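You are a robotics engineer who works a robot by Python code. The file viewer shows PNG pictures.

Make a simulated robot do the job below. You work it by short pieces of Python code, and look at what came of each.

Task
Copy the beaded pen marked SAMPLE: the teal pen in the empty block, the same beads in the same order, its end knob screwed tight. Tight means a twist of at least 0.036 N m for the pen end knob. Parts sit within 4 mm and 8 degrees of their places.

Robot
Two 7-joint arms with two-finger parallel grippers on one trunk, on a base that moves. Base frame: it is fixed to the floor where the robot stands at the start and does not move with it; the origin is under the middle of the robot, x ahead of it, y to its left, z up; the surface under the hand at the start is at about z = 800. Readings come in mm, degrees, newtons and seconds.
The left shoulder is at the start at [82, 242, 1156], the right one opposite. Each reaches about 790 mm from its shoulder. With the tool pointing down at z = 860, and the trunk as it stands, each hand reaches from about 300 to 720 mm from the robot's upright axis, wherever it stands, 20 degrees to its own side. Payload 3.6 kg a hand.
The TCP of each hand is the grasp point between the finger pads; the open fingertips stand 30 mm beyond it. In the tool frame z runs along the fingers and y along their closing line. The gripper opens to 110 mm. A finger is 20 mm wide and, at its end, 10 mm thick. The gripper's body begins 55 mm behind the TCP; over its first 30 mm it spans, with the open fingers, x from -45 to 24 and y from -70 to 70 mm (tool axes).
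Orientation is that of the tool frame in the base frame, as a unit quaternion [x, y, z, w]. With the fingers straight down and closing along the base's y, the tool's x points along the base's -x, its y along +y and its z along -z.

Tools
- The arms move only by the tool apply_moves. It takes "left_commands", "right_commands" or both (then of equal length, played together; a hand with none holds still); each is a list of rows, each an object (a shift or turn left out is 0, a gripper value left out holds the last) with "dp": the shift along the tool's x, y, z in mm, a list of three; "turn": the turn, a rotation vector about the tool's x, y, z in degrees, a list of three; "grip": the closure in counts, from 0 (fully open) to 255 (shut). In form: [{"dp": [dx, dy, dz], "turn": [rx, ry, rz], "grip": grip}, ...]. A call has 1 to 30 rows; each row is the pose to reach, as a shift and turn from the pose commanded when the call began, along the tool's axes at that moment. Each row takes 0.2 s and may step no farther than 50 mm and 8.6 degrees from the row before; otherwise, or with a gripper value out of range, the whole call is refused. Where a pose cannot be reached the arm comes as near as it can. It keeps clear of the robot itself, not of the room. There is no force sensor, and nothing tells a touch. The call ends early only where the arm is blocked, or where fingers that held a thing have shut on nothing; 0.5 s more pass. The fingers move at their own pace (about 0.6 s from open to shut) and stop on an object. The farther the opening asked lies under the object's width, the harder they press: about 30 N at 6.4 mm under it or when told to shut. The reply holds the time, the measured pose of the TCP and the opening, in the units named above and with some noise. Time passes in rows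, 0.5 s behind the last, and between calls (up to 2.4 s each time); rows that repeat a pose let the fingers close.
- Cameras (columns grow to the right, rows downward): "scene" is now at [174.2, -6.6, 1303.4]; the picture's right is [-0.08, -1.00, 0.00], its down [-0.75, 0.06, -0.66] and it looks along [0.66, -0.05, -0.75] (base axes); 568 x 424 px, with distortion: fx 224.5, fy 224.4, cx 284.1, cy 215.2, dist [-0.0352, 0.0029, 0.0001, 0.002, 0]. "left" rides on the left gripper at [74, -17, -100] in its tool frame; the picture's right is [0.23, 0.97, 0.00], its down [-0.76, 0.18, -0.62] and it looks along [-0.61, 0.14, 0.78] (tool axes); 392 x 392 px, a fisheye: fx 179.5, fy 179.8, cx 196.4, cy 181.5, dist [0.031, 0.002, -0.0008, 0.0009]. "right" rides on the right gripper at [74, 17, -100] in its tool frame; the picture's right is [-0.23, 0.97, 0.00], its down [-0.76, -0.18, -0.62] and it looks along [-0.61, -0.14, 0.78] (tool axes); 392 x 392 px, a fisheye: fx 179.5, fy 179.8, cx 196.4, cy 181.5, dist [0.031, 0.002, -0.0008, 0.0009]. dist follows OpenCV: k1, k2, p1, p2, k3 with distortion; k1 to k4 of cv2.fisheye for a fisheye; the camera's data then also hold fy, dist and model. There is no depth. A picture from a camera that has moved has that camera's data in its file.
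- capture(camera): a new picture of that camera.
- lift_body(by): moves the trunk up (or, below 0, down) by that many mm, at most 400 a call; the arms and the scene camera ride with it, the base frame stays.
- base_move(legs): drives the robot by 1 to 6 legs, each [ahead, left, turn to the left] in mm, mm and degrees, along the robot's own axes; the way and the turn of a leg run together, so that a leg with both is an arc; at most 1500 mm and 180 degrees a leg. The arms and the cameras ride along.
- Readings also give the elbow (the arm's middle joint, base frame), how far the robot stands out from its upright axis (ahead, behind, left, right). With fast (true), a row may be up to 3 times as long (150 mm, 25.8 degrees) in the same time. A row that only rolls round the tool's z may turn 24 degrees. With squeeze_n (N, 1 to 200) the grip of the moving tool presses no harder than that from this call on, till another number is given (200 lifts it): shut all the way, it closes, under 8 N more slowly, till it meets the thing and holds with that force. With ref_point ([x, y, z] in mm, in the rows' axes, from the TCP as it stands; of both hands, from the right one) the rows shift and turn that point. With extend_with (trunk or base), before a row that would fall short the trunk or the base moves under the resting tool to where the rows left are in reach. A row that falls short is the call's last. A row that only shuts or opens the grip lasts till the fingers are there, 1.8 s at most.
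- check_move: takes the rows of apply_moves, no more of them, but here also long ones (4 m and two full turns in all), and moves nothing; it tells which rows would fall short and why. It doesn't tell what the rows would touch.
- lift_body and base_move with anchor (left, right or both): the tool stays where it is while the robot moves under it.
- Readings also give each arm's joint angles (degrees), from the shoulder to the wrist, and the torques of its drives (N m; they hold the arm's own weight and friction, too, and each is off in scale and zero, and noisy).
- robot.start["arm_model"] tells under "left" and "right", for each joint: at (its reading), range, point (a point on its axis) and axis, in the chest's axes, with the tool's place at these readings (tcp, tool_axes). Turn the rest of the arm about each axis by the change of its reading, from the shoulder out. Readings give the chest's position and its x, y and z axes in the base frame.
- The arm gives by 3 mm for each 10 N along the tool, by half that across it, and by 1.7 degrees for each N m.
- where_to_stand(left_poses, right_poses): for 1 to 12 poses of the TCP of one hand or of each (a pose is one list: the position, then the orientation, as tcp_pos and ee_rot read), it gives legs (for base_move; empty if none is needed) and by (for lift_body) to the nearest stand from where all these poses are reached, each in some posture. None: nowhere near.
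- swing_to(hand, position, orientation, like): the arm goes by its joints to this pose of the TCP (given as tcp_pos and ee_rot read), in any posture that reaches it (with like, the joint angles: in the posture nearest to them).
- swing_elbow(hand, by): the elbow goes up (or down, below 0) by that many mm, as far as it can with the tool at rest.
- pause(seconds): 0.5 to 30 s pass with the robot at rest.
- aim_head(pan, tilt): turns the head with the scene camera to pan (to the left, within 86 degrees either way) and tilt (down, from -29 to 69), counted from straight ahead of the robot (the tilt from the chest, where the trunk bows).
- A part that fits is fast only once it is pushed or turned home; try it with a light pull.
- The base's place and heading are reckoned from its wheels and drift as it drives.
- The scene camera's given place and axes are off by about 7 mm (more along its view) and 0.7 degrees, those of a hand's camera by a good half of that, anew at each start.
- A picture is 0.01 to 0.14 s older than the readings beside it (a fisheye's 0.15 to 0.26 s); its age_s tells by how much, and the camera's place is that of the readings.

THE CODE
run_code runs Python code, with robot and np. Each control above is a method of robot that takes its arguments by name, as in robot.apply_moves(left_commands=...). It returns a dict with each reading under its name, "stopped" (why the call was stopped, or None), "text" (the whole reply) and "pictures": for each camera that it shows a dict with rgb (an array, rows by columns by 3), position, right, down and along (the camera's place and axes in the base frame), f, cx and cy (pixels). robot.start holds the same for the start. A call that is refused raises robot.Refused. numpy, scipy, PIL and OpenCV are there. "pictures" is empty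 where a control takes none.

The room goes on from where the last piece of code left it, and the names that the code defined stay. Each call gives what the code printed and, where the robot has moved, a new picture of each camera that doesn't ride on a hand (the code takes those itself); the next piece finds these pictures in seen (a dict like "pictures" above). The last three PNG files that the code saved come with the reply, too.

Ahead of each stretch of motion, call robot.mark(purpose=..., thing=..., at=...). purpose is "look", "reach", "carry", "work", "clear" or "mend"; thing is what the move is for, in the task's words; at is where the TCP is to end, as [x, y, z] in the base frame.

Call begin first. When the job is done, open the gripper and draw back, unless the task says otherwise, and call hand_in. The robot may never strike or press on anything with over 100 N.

Request:
begin()

```text
The code runs in /workdir/runs/start0.
t: 0.0
left_tcp_pos: [397.3, 283.7, 1145.7]
left_ee_rot: [0.0, 1.0, -0.001, 0.0]
left_grip_width: 110.1
left_joint angles: [134.5, 61.6, -96.0, 116.8, 163.9, -131.2, 105.5]
left_joint torques: [9.5, -3.8, 5.72, -2.2, 0.12, -0.08, 0.03]
left_elbow: [229.7, 498.7, 1254.1]
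right_tcp_pos: [401.9, -89.9, 1121.4]
right_ee_rot: [0.0, 1.0, 0.0, -0.001]
right_grip_width: 109.8
right_joint angles: [130.7, 29.5, -95.4, 111.5, -96.6, 109.1, -134.5]
right_joint torques: [12.91, 0.36, 7.08, -2.34, 0.02, 0.03, 0.07]
right_elbow: [328.2, -370.1, 1296.8]
trunk travel left (down, up): [-273.0, 491.0]
robot x, y, heading: [-2.3, 0.6, 0.1]
stands out: [461.0, 278.0, 570.0, 430.0]
chest position: [64.2, -0.3, 1160.0]
chest axes: [[0.9848, 0.0, -0.1737], [0.0, 1.0, -0.0001], [0.1737, 0.0001, 0.9848]]
head pan, tilt: [-4.6, 48.9]
at 0 s; pictures: scene
```

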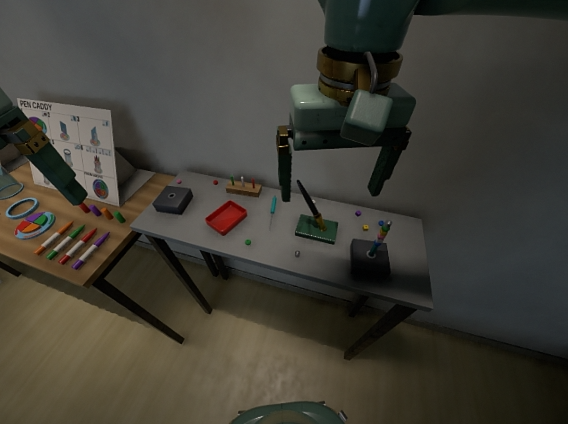

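```python
from PIL import Image
import cv2, json
print(robot.start.keys())
print(robot.start['text'])
print(json.dumps(robot.start['arm_model'], default=str))
def save(p, name, box=None, s=2):
    im = Image.fromarray(p['rgb'])
    if box: im = im.crop(box)
    im = im.resize((int(im.width*s), int(im.height*s)), Image.BICUBIC)
    im.save(name)
S0 = robot.start['pictures']['scene']
print({k:v for k,v in S0.items() if k!='rgb'})
save(S0,'a.png',(120,150,450,330),4.5)
L0 = robot.capture(camera='left'); R0 = robot.capture(camera='right')
print(L0['text'])
L0=L0['pictures']['left']; R0=R0['pictures']['right']
print({k:v for k,v in R0.items() if k!='rgb'})
save(L0,'b.png',None,2.5); save(R0,'c.png',None,2.5)
```

```text
dict_keys(['stopped', 'text', 't', 'left_tcp_pos', 'left_ee_rot', 'left_grip_width', 'left_joint angles', 'left_joint torques', 'left_elbow', 'right_tcp_pos', 'right_ee_rot', 'right_grip_width', 'right_joint angles', 'right_joint torques', 'right_elbow', 'trunk travel left (down, up)', 'robot x, y, heading', 'stands out', 'chest position', 'chest axes', 'head pan, tilt', 'pictures', 'arm_model'])
t: 0.0
left_tcp_pos: [397.3, 283.7, 1145.7]
left_ee_rot: [0.0, 1.0, -0.001, 0.0]
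left_grip_width: 110.1
left_joint angles: [134.5, 61.6, -96.0, 116.8, 163.9, -131.2, 105.5]
left_joint torques: [9.5, -3.8, 5.72, -2.2, 0.12, -0.08, 0.03]
left_elbow: [229.7, 498.7, 1254.1]
right_tcp_pos: [401.9, -89.9, 1121.4]
right_ee_rot: [0.0, 1.0, 0.0, -0.001]
right_grip_width: 109.8
right_joint angles: [130.7, 29.5, -95.4, 111.5, -96.6, 109.1, -134.5]
right_joint torques: [12.91, 0.36, 7.08, -2.34, 0.02, 0.03, 0.07]
right_elbow: [328.2, -370.1, 1296.8]
trunk travel left (down, up): [-273.0, 491.0]
robot x, y, heading: [-2.3, 0.6, 0.1]
stands out: [461.0, 278.0, 570.0, 430.0]
chest position: [64.2, -0.3, 1160.0]
chest axes: [[0.9848, 0.0, -0.1737], [0.0, 1.0, -0.0001], [0.1737, 0.0001, 0.9848]]
head pan, tilt: [-4.6, 48.9]
{"left": {"at": [134.54, 61.61, -95.98, 116.84, 163.86, -131.22, 105.51], "range": [[-66.0, 170.0], [-23.0, 147.0], [-147.0, 147.0], [2.0, 144.0], [-164.0, 164.0], [-164.0, 164.0], [-172.0, 172.0]], "point": [[19.3, 173.6, 0.2], [19.3, 241.6, 0.2], [51.1, 323.9, 31.5], [145.3, 502.3, 120.1], [206.5, 443.4, 166.4], [298.2, 283.0, 231.2], [307.8, 283.0, 177.0]], "axis": [[0.0, -1.0, -0.0001], [-0.7018, -0.0001, 0.7123], [-0.3387, -0.8797, -0.3338], [0.6327, 0.0496, -0.7728], [-0.4684, 0.8192, -0.3309], [-0.909, 0.2309, 0.347], [-0.1743, 0.0004, 0.9847]], "slides": [false, false, false, false, false, false, false], "tcp": [331.3, 282.9, 44.1], "tool_axes": [[-0.9847, -0.0009, -0.1743], [-0.0008, 1.0, -0.0005], [0.1743, -0.0004, -0.9847]]}, "right": {"at": [130.72, 29.53, -95.39, 111.53, -96.62, 109.09, -134.46], "range": [[-66.0, 170.0], [-23.0, 147.0], [-147.0, 147.0], [2.0, 144.0], [-164.0, 164.0], [-164.0, 164.0], [-172.0, 172.0]], "point": [[19.4, -173.8, 0.2], [19.4, -241.8, 0.2], [81.0, -288.0, 53.3], [237.6, -370.4, 184.6], [275.0, -283.5, 204.9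], [306.5, -90.3, 209.4], [316.0, -90.3, 155.3]], "axis": [[0.0, -1.0, -0.0001], [0.6528, 0.0001, -0.7575], [0.6591, -0.4929, 0.568], [-0.6148, 0.0817, 0.7844], [0.1609, 0.9867, 0.0234], [-0.5222, 0.6063, -0.5997], [0.1733, 0.0, -0.9849]], "slides": [false, false, false, false, false, false, false], "tcp": [339.4, -90.3, 22.3], "tool_axes": [[-0.9849, -0.0004, -0.1733], [-0.0004, 1.0, 0.0], [0.1733, 0.0, -0.9849]]}}
{'position': array([ 174.2,   -6.6, 1303.4]), 'right': array([-8.060e-02, -9.967e-01,  1.000e-04]), 'down': array([-0.7509,  0.0606, -0.6576]), 'along': array([ 0.6554, -0.0531, -0.7534]), 'f': 224.5, 'cx': 284.1, 'cy': 215.2, 'fy': 224.4, 'dist': array([-0.0352,  0.0029,  0.0001,  0.002 ,  0.    ]), 'model': 'radial', 'age_s': 0.048}
taken
{'position': array([ 328.8,  -72.3, 1223.6]), 'right': array([2.267e-01, 9.739e-01, 7.000e-04]), 'down': array([ 0.762 , -0.1778,  0.6228]), 'along': array([ 0.6067, -0.1407, -0.7824]), 'f': 179.5, 'cx': 196.4, 'cy': 181.5, 'fy': 179.8, 'dist': array([ 0.031 ,  0.002 , -0.0008,  0.0009]), 'model': 'fisheye', 'age_s': 0.219}
at 0 s; pictures: a.png, b.png, c.png
```

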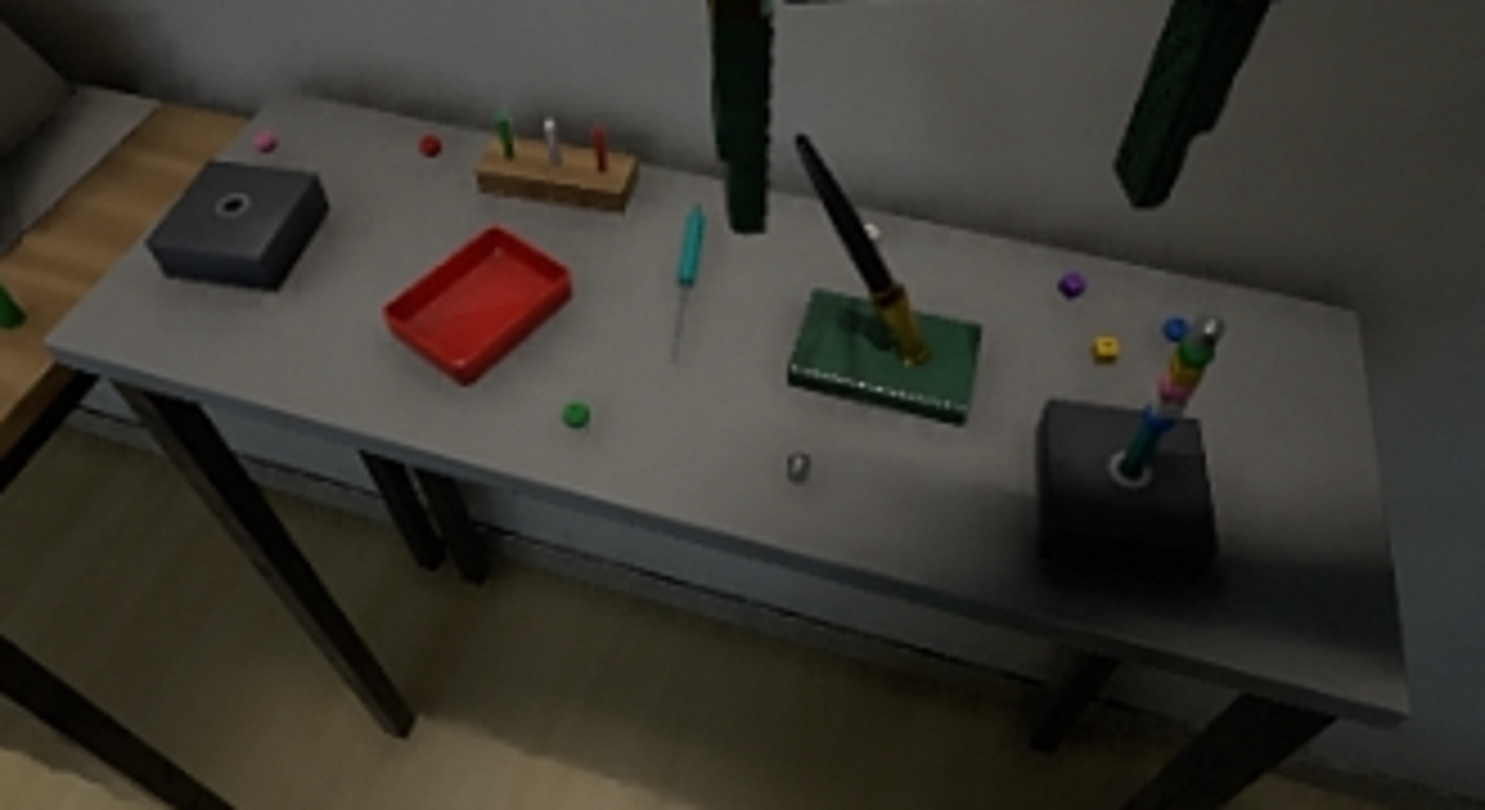

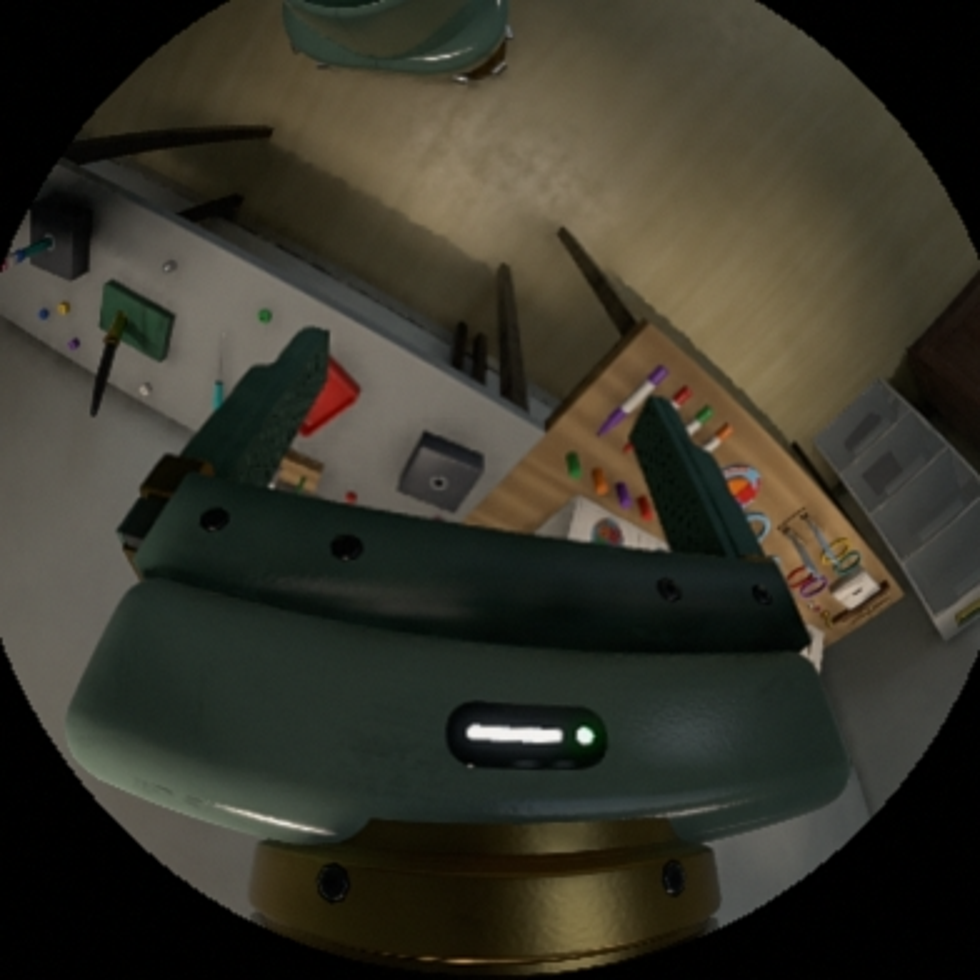

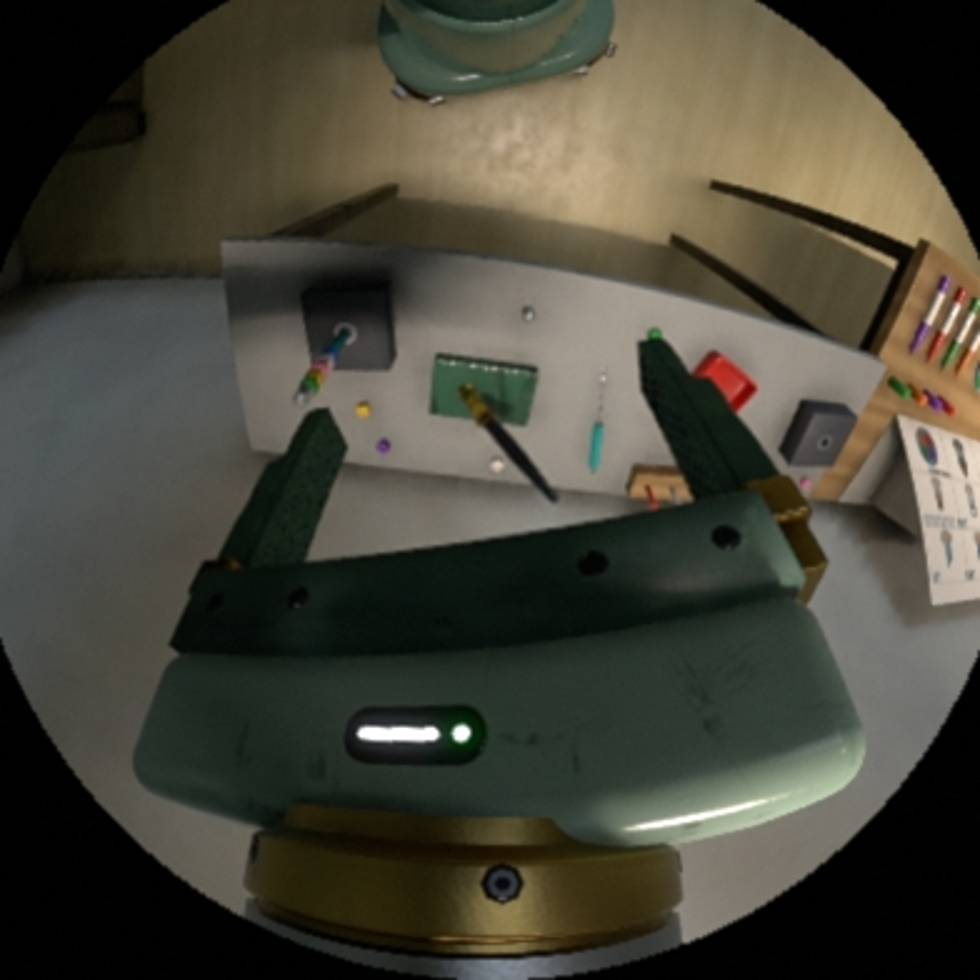

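```python
from scipy.spatial.transform import Rotation as Rot
from scipy.optimize import least_squares
np.set_printoptions(precision=2, suppress=True, linewidth=150)
def Kof(p): return np.array([[p['f'],0,p['cx']],[0,p['fy'],p['cy']],[0,0,1.]])
def Rof(p):
    M=np.stack([p['right'],p['down'],p['along']],1)
    u,s,vt=np.linalg.svd(M); return u@vt
def ray(p,uv):
    uv=np.array(uv,float).reshape(-1,1,2)
    if p['model']=='fisheye': n=cv2.fisheye.undistortPoints(uv,Kof(p),np.array(p['dist'],float))
    else: n=cv2.undistortPoints(uv,Kof(p),np.array(p['dist'],float))
    n=n.reshape(-1,2); d=np.c_[n,np.ones(len(n))]@Rof(p).T
    d/=np.linalg.norm(d,axis=1,keepdims=True)
    return d[0] if len(d)==1 else d
def proj(p,X):
    X=np.array(X,float).reshape(-1,3); c=(X-p['position'])@Rof(p)
    if p['model']=='fisheye':
        r=np.hypot(c[:,0],c[:,1])+1e-12; th=np.arctan2(r,c[:,2]); k=p['dist']
        td=th*(1+k[0]*th**2+k[1]*th**4+k[2]*th**6+k[3]*th**8)
        uv=np.c_[p['f']*td*c[:,0]/r+p['cx'],p['fy']*td*c[:,1]/r+p['cy']]
    else:
        uv=cv2.projectPoints(c,np.zeros(3),np.zeros(3),Kof(p),np.array(p['dist'],float))[0].reshape(-1,2)
    return uv[0] if len(uv)==1 else uv
def onz(p,uv,z):
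    d=ray(p,uv); o=p['position']
    if d.ndim==1: return o+d*(z-o[2])/d[2]
    return o+d*((z-o[2])/d[:,2])[:,None]
def tri(obs):
    A=np.zeros((3,3)); b=np.zeros(3)
    for p,uv in obs:
        d=ray(p,uv); M=np.eye(3)-np.outer(d,d); A+=M; b+=M@p['position']
    X=np.linalg.solve(A,b)
    return X,[np.round(proj(p,X)-np.array(uv),1) for p,uv in obs]
def cap(cam,n=8):
    ps=[robot.capture(camera=cam)['pictures'][cam] for i in range(n)]
    q=dict(ps[-1]); q['frgb']=np.mean([p['rgb'].astype(float) for p in ps],0); q['rgb']=np.clip(q['frgb']+.5,0,255).astype(np.uint8)
    for k in ['position','right','down','along']: q[k]=np.mean([p[k] for p in ps],0)
    q['sd']=np.std([p['position'] for p in ps],0)
    return q
from PIL import ImageDraw
def zoom(p,box,s=8,gamma=0.7,gain=1.0,step=10,marks=None):
    x0,y0,x1,y1=[int(v) for v in box]
    a=p.get('frgb',p['rgb']).astype(np.float32)
    a=np.clip(gain*255*(a/255)**gamma,0,255)
    M=np.array([[s,0,-x0*s],[0,s,-y0*s]],float)
    o=cv2.warpAffine(a,M,(int((x1-x0)*s),int((y1-y0)*s)),flags=cv2.INTER_CUBIC)
    im=Image.fromarray(np.clip(o,0,255).astype(np.uint8)); d=ImageDraw.Draw(im)
    for x in range((x0//step+1)*step,x1,step):
        d.line([((x-x0)*s,0),((x-x0)*s,6)],fill='yellow'); d.text(((x-x0)*s+2,4),str(x),fill='yellow')
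    for y in range((y0//step+1)*step,y1,step):
        d.line([(0,(y-y0)*s),(6,(y-y0)*s)],fill='yellow'); d.text((8,(y-y0)*s-5),str(y),fill='yellow')
    if marks is not None:
        for u,v in np.array(marks).reshape(-1,2):
            X,Y=(u-x0)*s,(v-y0)*s; d.ellipse([X-1.5,Y-1.5,X+1.5,Y+1.5],fill='red')
    return im
S1=cap('scene',12); R1=cap('right',12); L1=cap('left',12)
print(S1['sd'],R1['sd'],S1['position'],R1['position'])
zoom(S1,(330,195,420,290),11).save('a.png')
zoom(R1,(105,100,225,200),10).save('b.png')
zoom(S1,(140,165,330,265),7).save('c.png')
```

```text
[0. 0. 0.] [0. 0. 0.] [ 174.2   -6.6 1303.4] [ 328.8  -72.3 1223.6]
at 0 s; pictures: a.png, b.png, c.png
```

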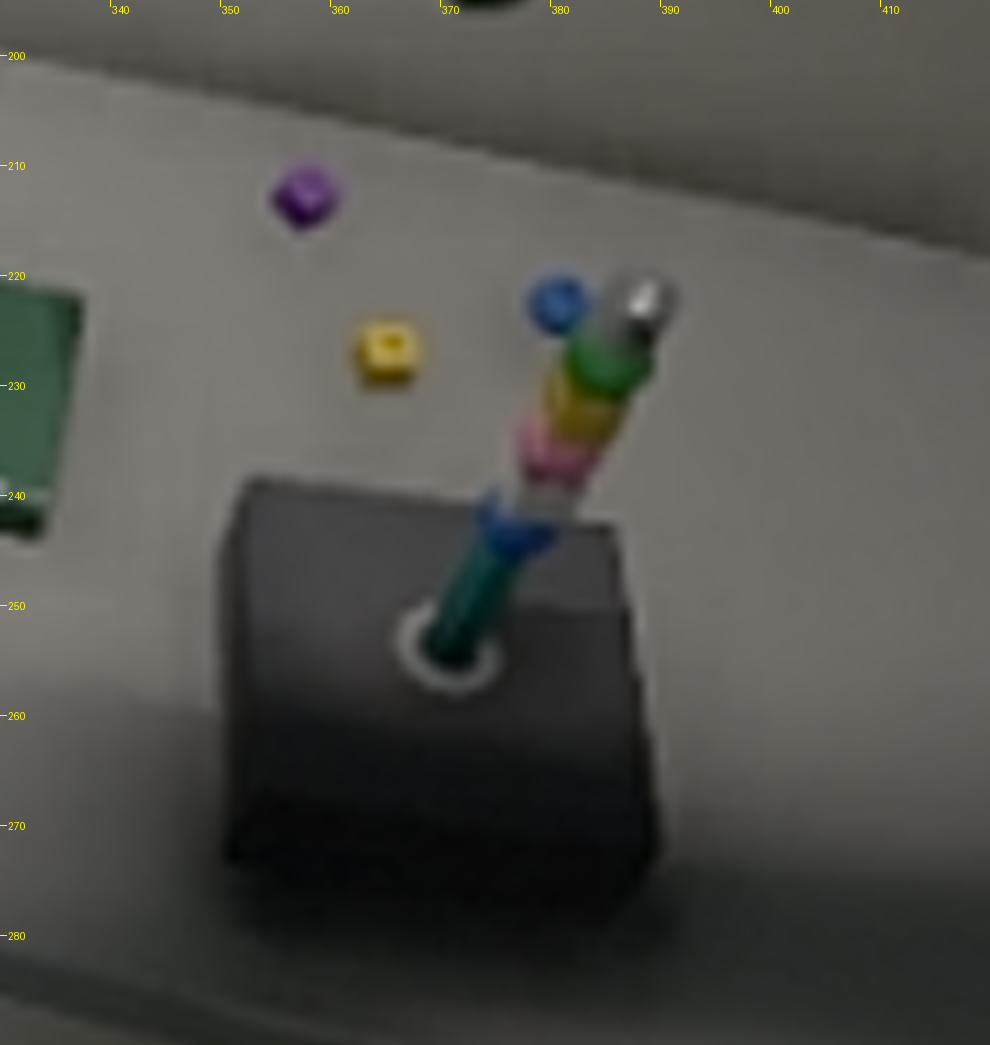

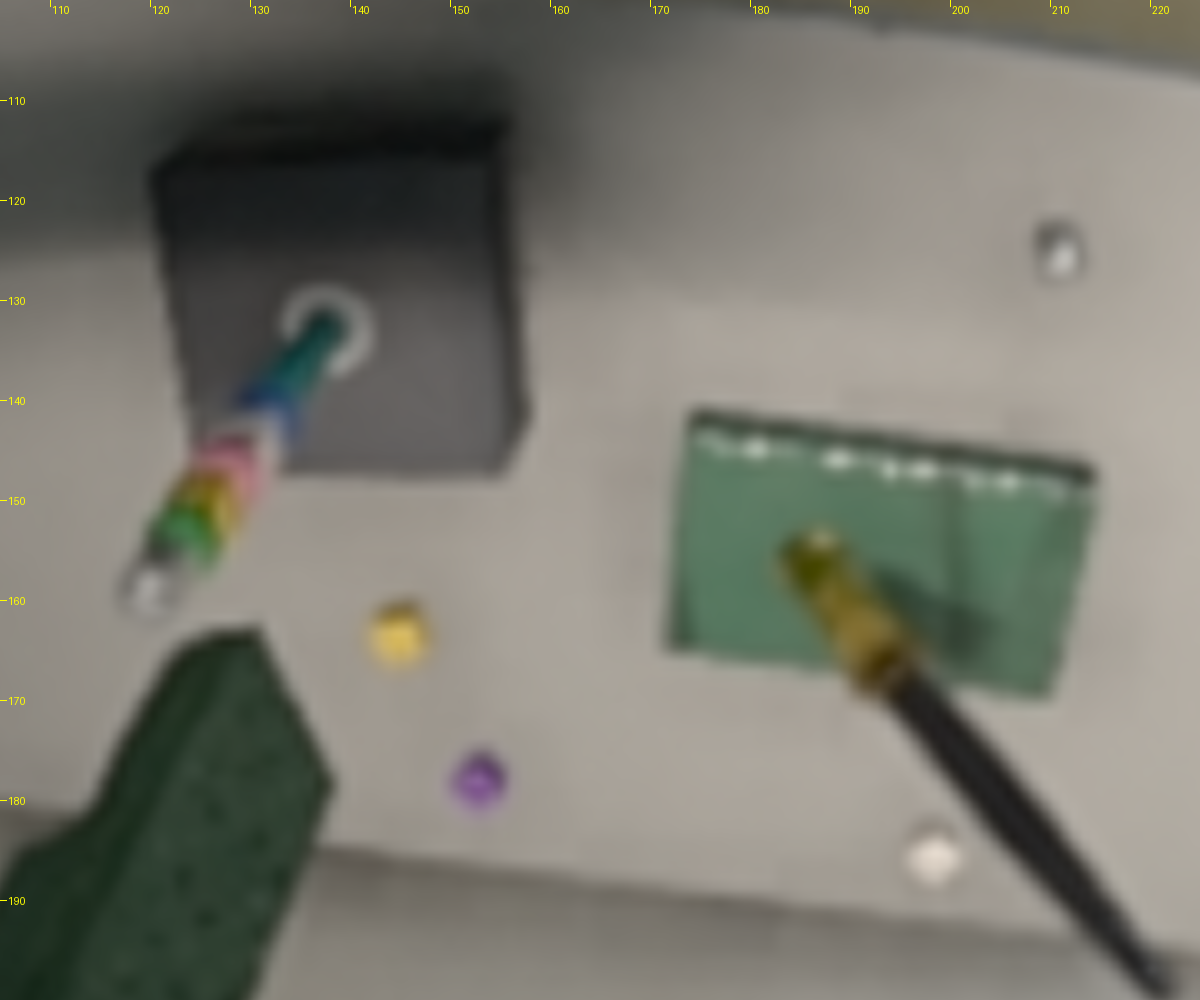

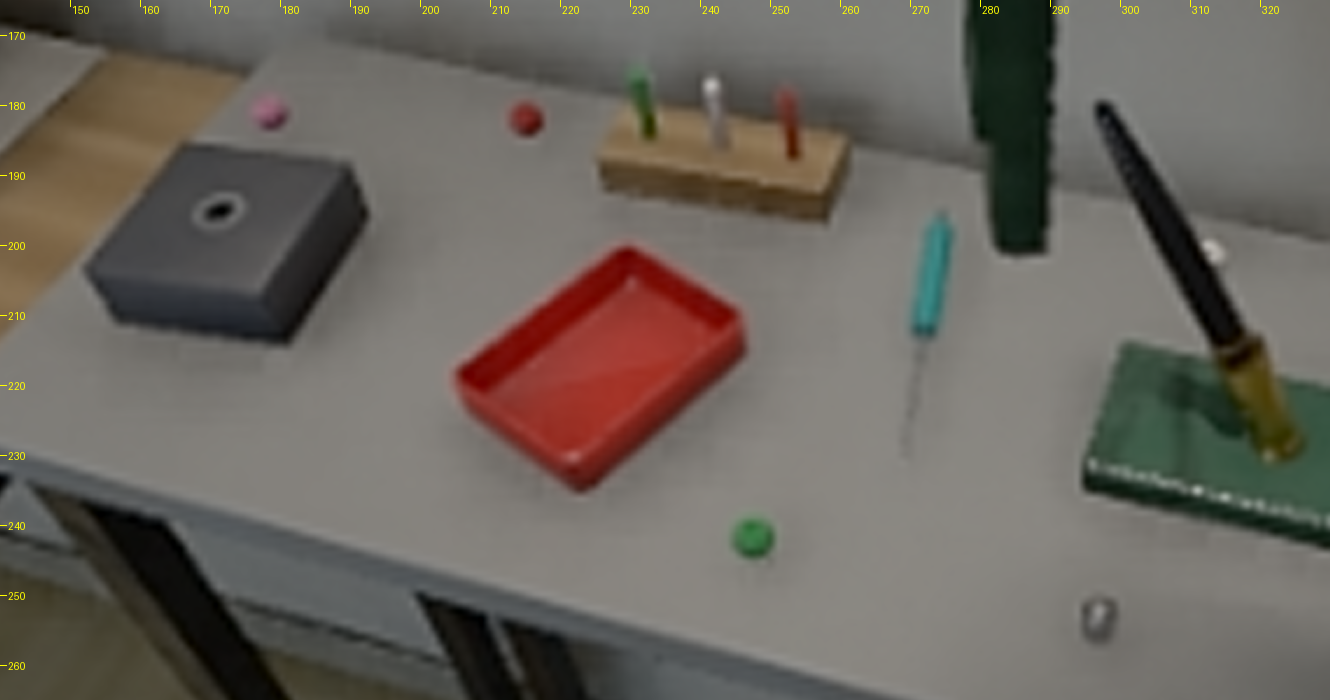

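```python
zoom(L1,(0,65,120,180),9).save('a.png')
zoom(L1,(100,130,230,220),9).save('b.png')
zoom(R1,(200,110,360,215),8).save('c.png')
```

```text
at 0 s; pictures: a.png, b.png, c.png
```

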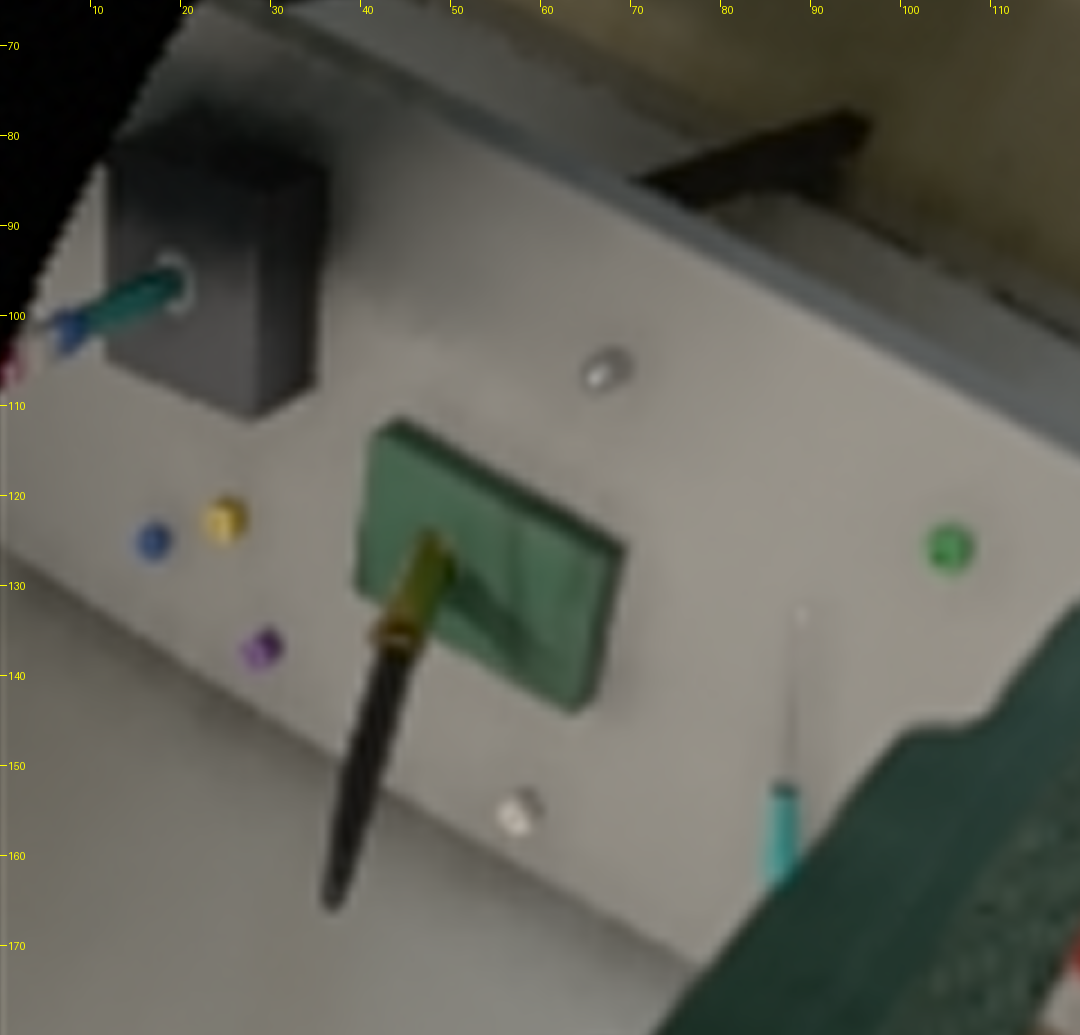

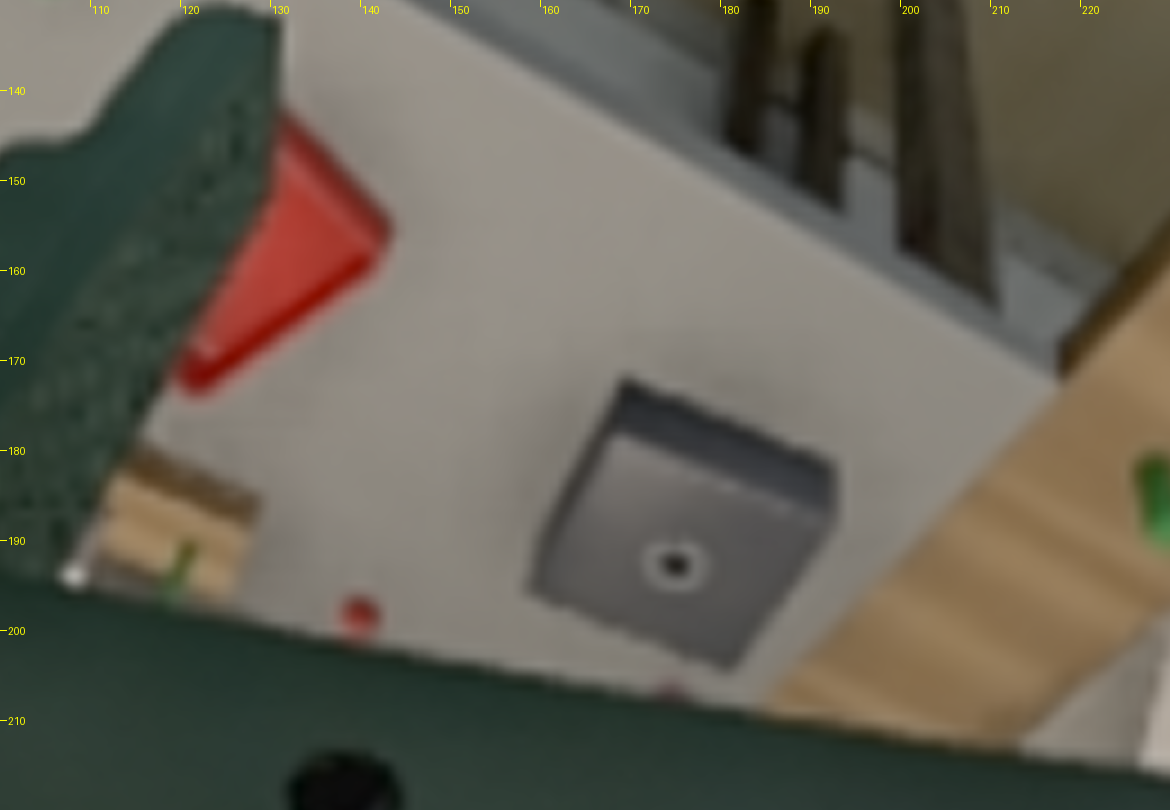

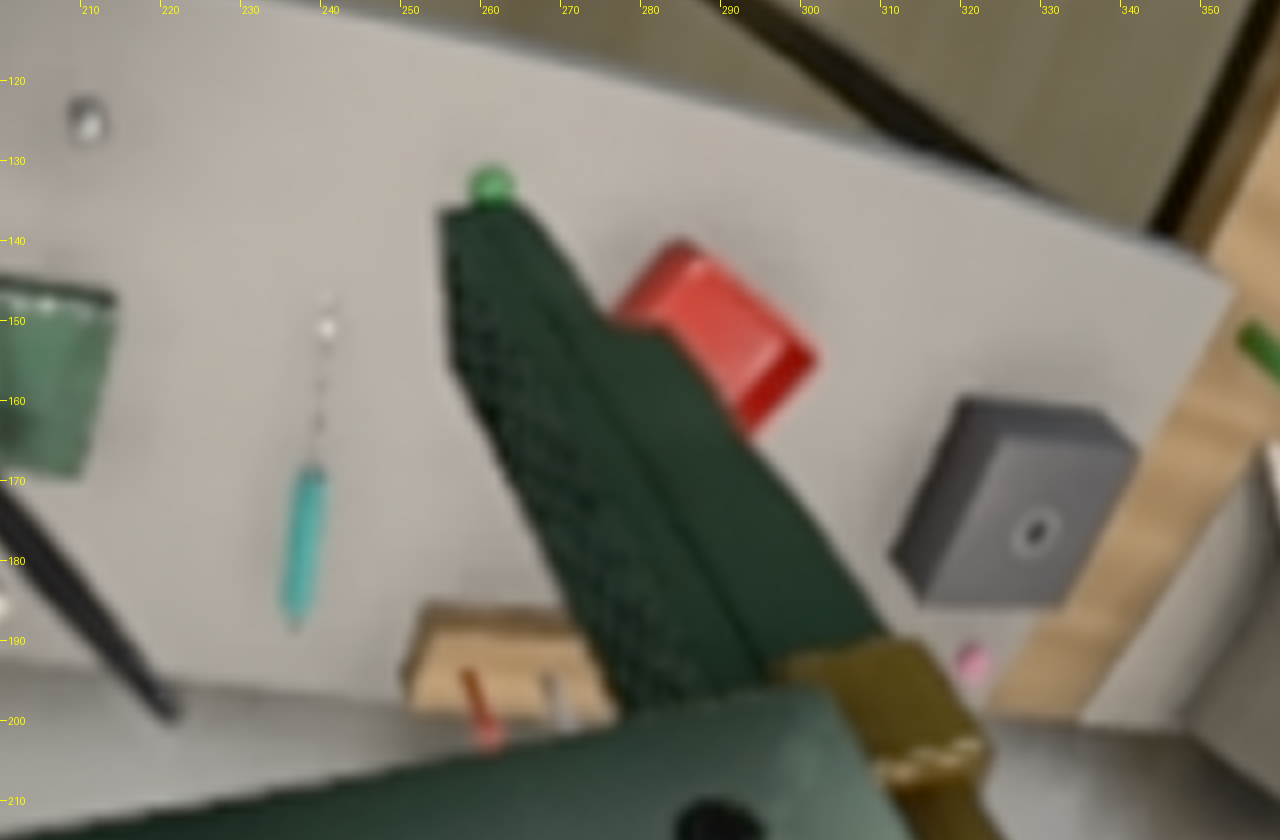

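```python
obs0={
'purple':dict(S=(357.8,212.9),R=(152.9,178.0),L=(29.1,137.0)),
'yellow':dict(S=(365.3,227.2),R=(144.9,163.2),L=(25.2,122.7)),
'blue':dict(S=(380.8,222.7),L=(17.1,125.0)),
'white':dict(R=(198.3,185.3),L=(57.7,155.2)),
'green':dict(S=(247.6,241.8),R=(261.5,133.2),L=(105.5,125.9)),
'knob':dict(S=(296.9,253.5),R=(210.9,125.0),L=(67.4,106.0)),
'pink':dict(S=(178.4,181.1),R=(321.5,192.7)),
'red':dict(S=(215.1,182.0),L=(140.0,198.5)),
'hole':dict(S=(171.2,195.1),R=(329.5,176.5),L=(175.1,192.7)),
'shole':dict(S=(370.8,253.7),R=(137.7,133.0),L=(19.2,96.6)),
'sknob':dict(S=(388.3,222.8),R=(120.1,158.5)),
'sblue':dict(S=(377.1,242.3),R=(132,141.3),L=(7.3,101.8)),
'pentip':dict(S=(274.6,195.0),R=(236.6,188.8)),
'penshoulder':dict(S=(271.9,212.3),R=(239.2,169.0),L=(87.2,152.8)),
'rodend':dict(S=(269.4,230.3),R=(241.0,147.0)),
'deskpentop':dict(S=(297.5,180.3),R=(221.6,199.3),L=(36.8,165.5)),
'gb1':dict(S=(295.0,231.2),R=(214.7,148.5),L=(66.8,127.8)),
'blk_nr':dict(S=(177.3,207.3),R=(325.2,164.8),L=(168.3,177.9)),
'blk_nl':dict(S=(152.0,203.3),R=(342.5,166.5),L=(192.8,187.8)),
'blk_fr':dict(S=(189.8,188.0),R=(315.3,185.5),L=(158.7,195.8)),
'blk_fl':dict(S=(166.8,185.3),R=(332.7,185.7),L=(181.1,204.8)),
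'blk_nrb':dict(S=(181.3,214.2),R=(320.2,159.3),L=(169.3,171.7)),
'tbl_nl':dict(S=(131,227),R=(354.2,146),L=(217.7,172.6)),
}
cams0=dict(S=S1,R=R1,L=L1)
P0={}
for k,o in obs0.items():
    X,res=tri([(cams0[c],uv) for c,uv in o.items()]); P0[k]=X
    print(k,X,res)
```

```text
purple [ 610.01 -269.69  799.29] [array([ 1.2, -1.6]), array([ 0.7, -1.5]), array([ 0.3, -0.1])]
yellow [ 555.82 -275.17  797.44] [array([ 1. , -1.7]), array([ 0.4, -1.4]), array([ 0.4, -0.2])]
blue [ 563.89 -321.14  800.43] [array([ 0.2, -1. ]), array([ 0.4, -0.7])]
white [ 670.06 -145.82  799.62] [array([-0.1, -0.8]), array([-0.2,  0.7])]
green [533.44  57.76 799.48] [array([ 2.4, -2.6]), array([ 1.1, -2.1]), array([ 1.2, -0.4])]
knob [486.79 -70.24 798.06] [array([ 1.8, -2.6]), array([ 0.7, -2.2]), array([ 1. , -0.3])]
pink [899.12 362.53 723.83] [array([-0.3, -0.9]), array([-0.4, -0.8])]
red [762.04 174.51 822.06] [array([ 0.1, -1.2]), array([ 0.4, -1.1])]
hole [702.16 289.8  832.71] [array([ 3.4, -2.2]), array([ 1.5, -2.2]), array([1.3, 0. ])]
shole [ 453.74 -247.85  824.77] [array([ 0.8, -2.3]), array([ 0. , -1.7]), array([ 0.7, -0.4])]
sknob [ 469.82 -266.2   917.25] [array([ 1.1, -0.3]), array([ 1. , -0.5])]
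sblue [ 452.61 -246.37  875.74] [array([ 0.6, -2.2]), array([-0.2, -1.5]), array([ 0.7, -0.5])]
pentip [809.94 -20.93 695.89] [array([0., 0.]), array([0., 0.])]
penshoulder [634.37 -12.71 800.28] [array([ 2. , -2.1]), array([ 1.2, -1.9]), array([ 0.8, -0.3])]
rodend [601.36   4.38 744.31] [array([0.1, 0.1]), array([0.2, 0.1])]
deskpentop [584.98 -76.11 960.67] [array([ 1.9, -2. ]), array([ 1.5, -2. ]), array([ 0.6, -0.2])]
gb1 [550.12 -72.19 809.57] [array([ 1.7, -2.1]), array([ 1. , -1.5]), array([ 0.8, -0.6])]
blk_nr [652.03 261.25 829.37] [array([ 3.3, -2.6]), array([ 1.4, -2.5]), array([1.4, 0.1])]
blk_nl [673.28 340.17 829.79] [array([ 3.9, -2.2]), array([ 1.5, -2.3]), array([1.4, 0.3])]
blk_fr [730.55 239.58 831.16] [array([ 3. , -1.8]), array([ 1.5, -2.1]), array([1. , 0.3])]
blk_fl [750.03 317.03 832.64] [array([ 2.9, -2.1]), array([ 1.2, -1.8]), array([ 1.2, -0.2])]
blk_nrb [651.61 260.35 798.82] [array([ 3. , -2.4]), array([ 1.2, -2.3]), array([1.3, 0. ])]
tbl_nl [626.06 409.69 789.04] [array([ 3. , -3.7]), array([ 0.4, -2.8]), array([ 1.6, -0.3])]
at 0 s; pictures: none, as the robot has not moved
```

```python
def corr(p,e):
    q=dict(p); R=Rof(p); R2=R@Rot.from_rotvec(np.radians(e[3:6])).as_matrix()
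    q['position']=p['position']+R@e[:3]; q['right'],q['down'],q['along']=R2.T
    return q
keys=[k for k in obs0 if k not in('tbl_nl','pentip','rodend','sblue')]
flat=['purple','yellow','blue','white','green','pink','red']
def resf(x):
    E={c:x[6*i:6*i+6] for i,c in enumerate('SRL')}
    cs={c:corr(cams0[c],E[c]) for c in 'SRL'}
    r=[E['S'][:3]/np.array([4,4,6]),E['S'][3:]/0.45,E['R'][:3]/2.5,E['R'][3:]/0.25,E['L'][:3]/2.5,E['L'][3:]/0.25]
    zb=x[18]; Ps=x[19:].reshape(-1,3)
    for k,X in zip(keys,Ps):
        for c,uv in obs0[k].items(): r.append((proj(cs[c],X)-uv)/0.3)
        if k in flat: r.append([(X[2]-zb)/0.7])
    return np.concatenate(r)
x0=np.r_[np.zeros(18),800,np.concatenate([P0[k] for k in keys])]
sol=least_squares(resf,x0)
print(sol.cost,len(sol.fun)-len(x0)); print(sol.x[:18].reshape(3,6),sol.x[18])
E0={c:sol.x[6*i:6*i+6] for i,c in enumerate('SRL')}
P1=dict(zip(keys,sol.x[19:].reshape(-1,3)))
for k in keys: print(k,P1[k])
Sc,Rc,Lc=[corr(cams0[c],E0[c]) for c in 'SRL']
zoom(S1,(100,140,460,424),3.6,step=20).save('a.png')
zoom(R1,(60,0,392,220),4,step=20).save('b.png')
```

```text
14.332221837565916 53
[[ 3.63 -4.23 10.44  0.26  0.44  0.29]
 [-0.02 -1.43 -0.67  0.2  -0.03 -0.21]
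 [ 1.43  0.01 -0.82 -0.09 -0.07  0.01]] 799.3380883417798
purple [ 611.18 -272.68  799.33]
yellow [ 555.95 -276.86  799.27]
blue [ 568.06 -327.45  799.3 ]
white [ 668.59 -145.47  799.33]
green [535.24  54.34 799.31]
knob [487.91 -72.94 799.13]
pink [810.2  298.38 799.3 ]
red [792.62 169.44 799.53]
hole [706.6  286.9  829.81]
shole [ 453.91 -248.55  827.47]
sknob [ 455.82 -251.81  943.25]
penshoulder [636.82 -16.35 798.94]
deskpentop [586.5  -79.33 960.05]
gb1 [551.28 -75.25 809.85]
blk_nr [655.9  258.15 826.82]
blk_nl [677.22 337.22 827.41]
blk_fr [735.21 236.52 828.13]
blk_fl [755.25 314.21 829.21]
blk_nrb [655.38 257.11 796.36]
at 0 s; pictures: a.png, b.png
```

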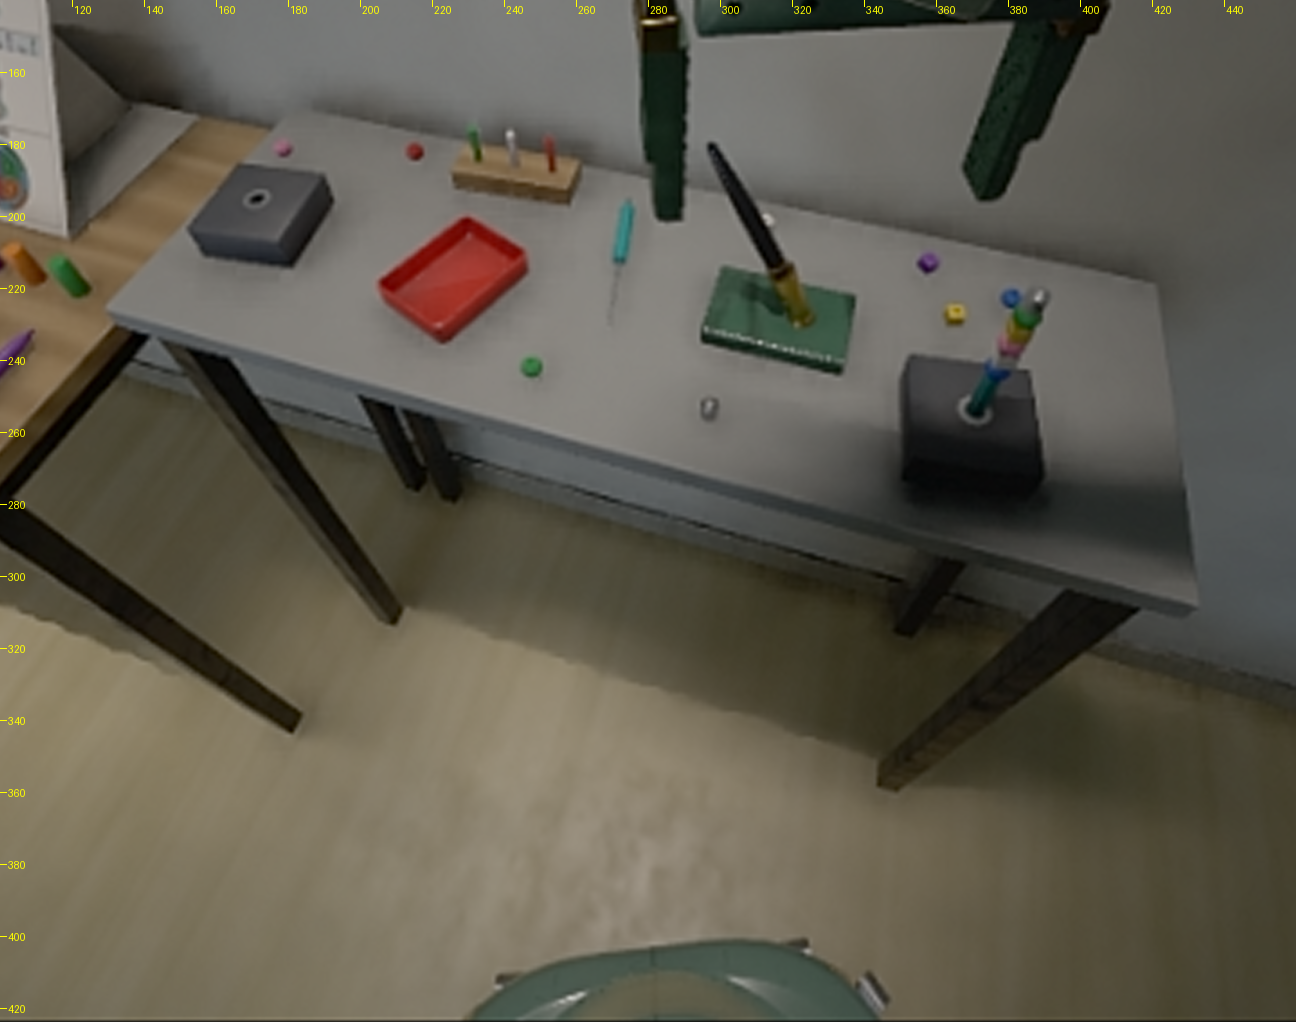

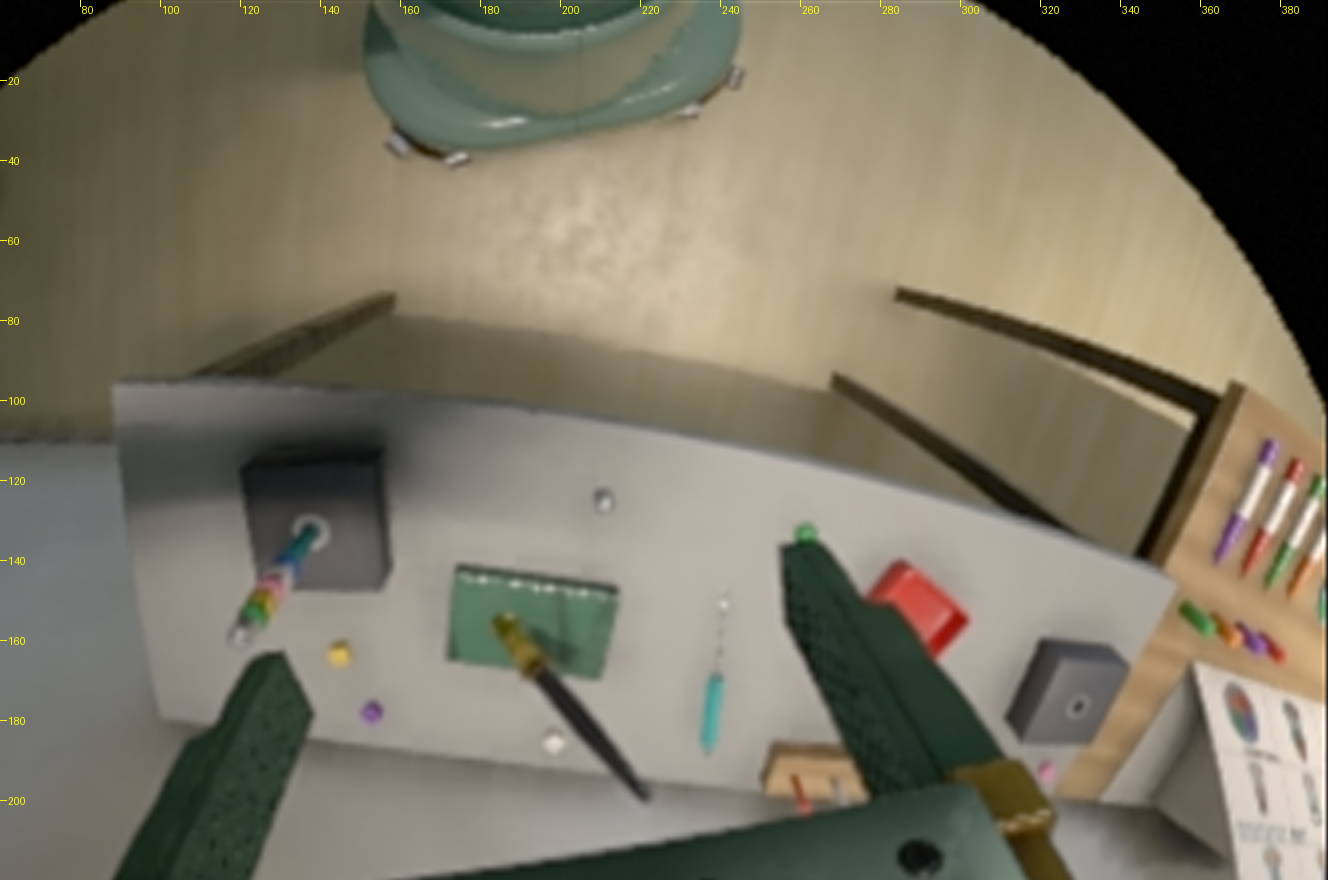

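```python
zt=793.5
def sp(x,y): return (100+x/3.6,140+y/3.6)
def rp(x,y): return (60+x/4,y/4)
pts=dict(nl=onz(Sc,sp(108,308),zt),nr=onz(Sc,sp(1197,603),zt),fr=onz(Sc,sp(1157,283),zt),fl=onz(Sc,sp(290,110),zt),
 nl2=onz(Rc,rp(1177,582),zt),nr2=onz(Rc,rp(113,385),zt),fr2=onz(Rc,rp(160,718),zt),
 legL=onz(Sc,sp(394,625),0),legR=onz(Sc,sp(885,790),0),leg2=onz(Sc,sp(295,730),0),leg2b=onz(Rc,rp(896,293),0),
 t2corner=tri([(Rc,rp(1243,392)),(Lc,(647/2.5,322/2.5))])[0],
 t2cornerS=tri([(Sc,(88,285)),(Lc,(647/2.5,322/2.5))])[0],
 wall1=onz(Sc,sp(480,490),0),wall2=onz(Sc,sp(1290,715),0),
 wheelL=onz(Rc,rp(690,113),80),wheelL2=onz(Rc,rp(738,78),80),wheelR=onz(Rc,rp(455,160),80),wheelR2=onz(Rc,rp(397,147),80),
 pentip=onz(Sc,(274.6,195.0),798.5),pentip2=onz(Rc,(236.6,188.8),798.5),rodend=onz(Sc,(269.4,230.3),798.5),rodend2=onz(Rc,(241,147),798.5))
d=pts['nl']-pts['nr']; hd=np.degrees(np.arctan2(d[1],d[0]))-90; print('heading',hd)
U=np.array([np.cos(np.radians(hd)),np.sin(np.radians(hd)),0]); V=np.array([-U[1],U[0],0]); Z=np.array([0,0,1.])
def uv_(X): return np.array([X@U,X@V,X[2]])
for k,X in list(pts.items())+list(P1.items()): print(k,X,uv_(X))
```

```text
heading -21.687591584779256
nl [625.85 401.59 793.5 ] [433.15 604.44 793.5 ]
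nr [ 324.15 -357.04  793.5 ] [ 433.15 -211.98  793.5 ]
fr [ 577.31 -459.91  793.5 ] [ 706.4  -214.01  793.5 ]
fl [877.72 307.74 793.5 ] [701.86 610.32 793.5 ]
nl2 [626.09 403.64 793.5 ] [432.61 606.44 793.5 ]
nr2 [ 325.59 -356.77  793.5 ] [ 434.39 -211.2   793.5 ]
fr2 [ 578.6  -459.09  793.5 ] [ 707.3  -212.77  793.5 ]
legL [627.03 366.55   0.  ] [447.19 572.32   0.  ]
legR [ 343.31 -335.87    0.  ] [ 443.13 -185.22    0.  ]
leg2 [488.16 492.96   0.  ] [271.43 638.46   0.  ]
leg2b [496.95 491.17   0.  ] [280.26 640.04   0.  ]
t2corner [472.32 494.77 747.51] [256.05 634.29 747.51]
t2cornerS [479.35 505.19 721.49] [258.73 646.57 721.49]
wall1 [845.4 244.7   0. ] [695.13 539.8    0.  ]
wall2 [ 373.83 -956.36    0.  ] [ 700.78 -750.52    0.  ]
wheelL [177.69 169.59  80.  ] [102.44 223.25  80.  ]
wheelL2 [132.16 249.53  80.  ] [ 30.59 280.7   80.  ]
wheelR [ 178.66 -172.63   80.  ] [229.81 -94.39  80.  ]
wheelR2 [ 134.53 -247.82   80.  ] [ 216.59 -180.56   80.  ]
pentip [711.41 -28.95 798.5 ] [671.75 235.99 798.5 ]
pentip2 [711.22 -30.62 798.5 ] [672.19 234.38 798.5 ]
rodend [569.69  -5.62 798.5 ] [531.44 205.3  798.5 ]
rodend2 [565.95  -4.79 798.5 ] [527.66 204.69 798.5 ]
purple [ 611.18 -272.68  799.33] [668.68 -27.52 799.33]
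yellow [ 555.95 -276.86  799.27] [618.91 -51.81 799.27]
blue [ 568.06 -327.45  799.3 ] [648.86 -94.34 799.3 ]
white [ 668.59 -145.47  799.33] [675.02 111.9  799.33]
green [535.24  54.34 799.31] [477.27 248.29 799.31]
knob [487.91 -72.94 799.13] [480.33 112.53 799.13]
pink [810.2  298.38 799.3 ] [642.58 576.67 799.3 ]
red [792.62 169.44 799.53] [673.9  450.35 799.53]
hole [706.6  286.9  829.81] [550.56 527.71 829.81]
shole [ 453.91 -248.55  827.47] [513.63 -63.22 827.47]
sknob [ 455.82 -251.81  943.25] [516.6  -65.54 943.25]
penshoulder [636.82 -16.35 798.94] [597.78 220.15 798.94]
deskpentop [586.5  -79.33 960.05] [574.3  143.02 960.05]
gb1 [551.28 -75.25 809.85] [540.06 133.8  809.85]
blk_nr [655.9  258.15 826.82] [514.07 482.26 826.82]
blk_nl [677.22 337.22 827.41] [504.66 563.61 827.41]
blk_fr [735.21 236.52 828.13] [595.77 491.47 828.13]
blk_fl [755.25 314.21 829.21] [585.67 571.07 829.21]
blk_nrb [655.38 257.11 796.36] [513.98 481.1  796.36]
at 0 s; pictures: none, as the robot has not moved
```

```python
def T_of(st,h): return np.array(st[h+'_tcp_pos'],float), Rot.from_quat(st[h+'_ee_rot']).as_matrix()
def boxedges(lo,hi):
    import itertools
    c=[np.array(p,float) for p in itertools.product(*zip(lo,hi))]
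    return [(a,b) for i,a in enumerate(c) for b in c[i+1:] if np.sum(a!=b)==1]
def drawsegs(im,p,box,s,segs,col='cyan'):
    d=ImageDraw.Draw(im)
    for a,b in segs:
        X=np.linspace(a,b,12); q=(proj(p,X)-np.array([int(box[0]),int(box[1])]))*s
        d.line([tuple(t) for t in q],fill=col,width=1)
pR,RR=T_of(robot.start,'right'); pL,RL=T_of(robot.start,'left')
def tf(p,R,segs): return [(p+R@a,p+R@b) for a,b in segs]
box=(260,0,440,210); s=5.5
im=zoom(S1,box,s,gamma=0.5)
drawsegs(im,Sc,box,s,tf(pR,RR,boxedges((-45,-70,-85),(24,70,-55))))
drawsegs(im,Sc,box,s,tf(pR,RR,boxedges((-10,55,-55),(10,65,30))+boxedges((-10,-65,-55),(10,-55,30))),'yellow')
drawsegs(im,Sc,box,s,tf(pR,RR,boxedges((73,16,-101),(75,18,-99))),'red')
im.save('a.png')
box=(60,110,350,300); s=4.5
im=zoom(R1,box,s,gamma=0.5)
drawsegs(im,R1,box,s,tf(pR,RR,boxedges((-45,-70,-85),(24,70,-55))))
drawsegs(im,R1,box,s,tf(pR,RR,boxedges((-10,55,-55),(10,65,30))+boxedges((-10,-65,-55),(10,-55,30))),'yellow')
im.save('b.png')
box=(0,70,130,220); s=7
im=zoom(S1,box,s,gamma=0.5)
drawsegs(im,Sc,box,s,tf(pL,RL,boxedges((-10,55,-55),(10,65,30))+boxedges((-10,-65,-55),(10,-55,30))),'yellow')
im.save('c.png')
for nm,o in dict(dpbase=dict(S=(322.5,228),R=(186,156),L=(48,127.5)),dpcollar=dict(S=(317,215),R=(193.5,166.5),L=(44.2,135.5)),
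  signTR=dict(S=(111.5,110),R=(372,241.5)),signBR=dict(S=(119.5,205.5),R=(358.5,165.7),L=(230.5,198.5))).items():
    X,res=tri([(dict(S=Sc,R=Rc,L=Lc)[c],uv) for c,uv in o.items()]); P1[nm]=X; print(nm,X,uv_(X),res)
```

```text
dpbase [ 556.93 -153.21  809.77] [574.13  63.45 809.77] [array([ 0.3, -0.2]), array([0.3, 0.5]), array([ 0.2, -0.6])]
dpcollar [ 563.37 -133.55  855.64] [572.84  84.09 855.64] [array([0.2, 0.5]), array([0.3, 0.1]), array([-0.2,  0.4])]
signTR [ 880.19  435.13 1023.23] [ 657.09  729.6  1023.23] [array([-0. , -0.3]), array([-0. , -0.2])]
signBR [748.84 498.09 761.95] [511.77 739.57 761.95] [array([-0.3, -0.5]), array([-0.2,  0.1]), array([ 0.1, -0.4])]
at 0 s; pictures: a.png, b.png, c.png
```

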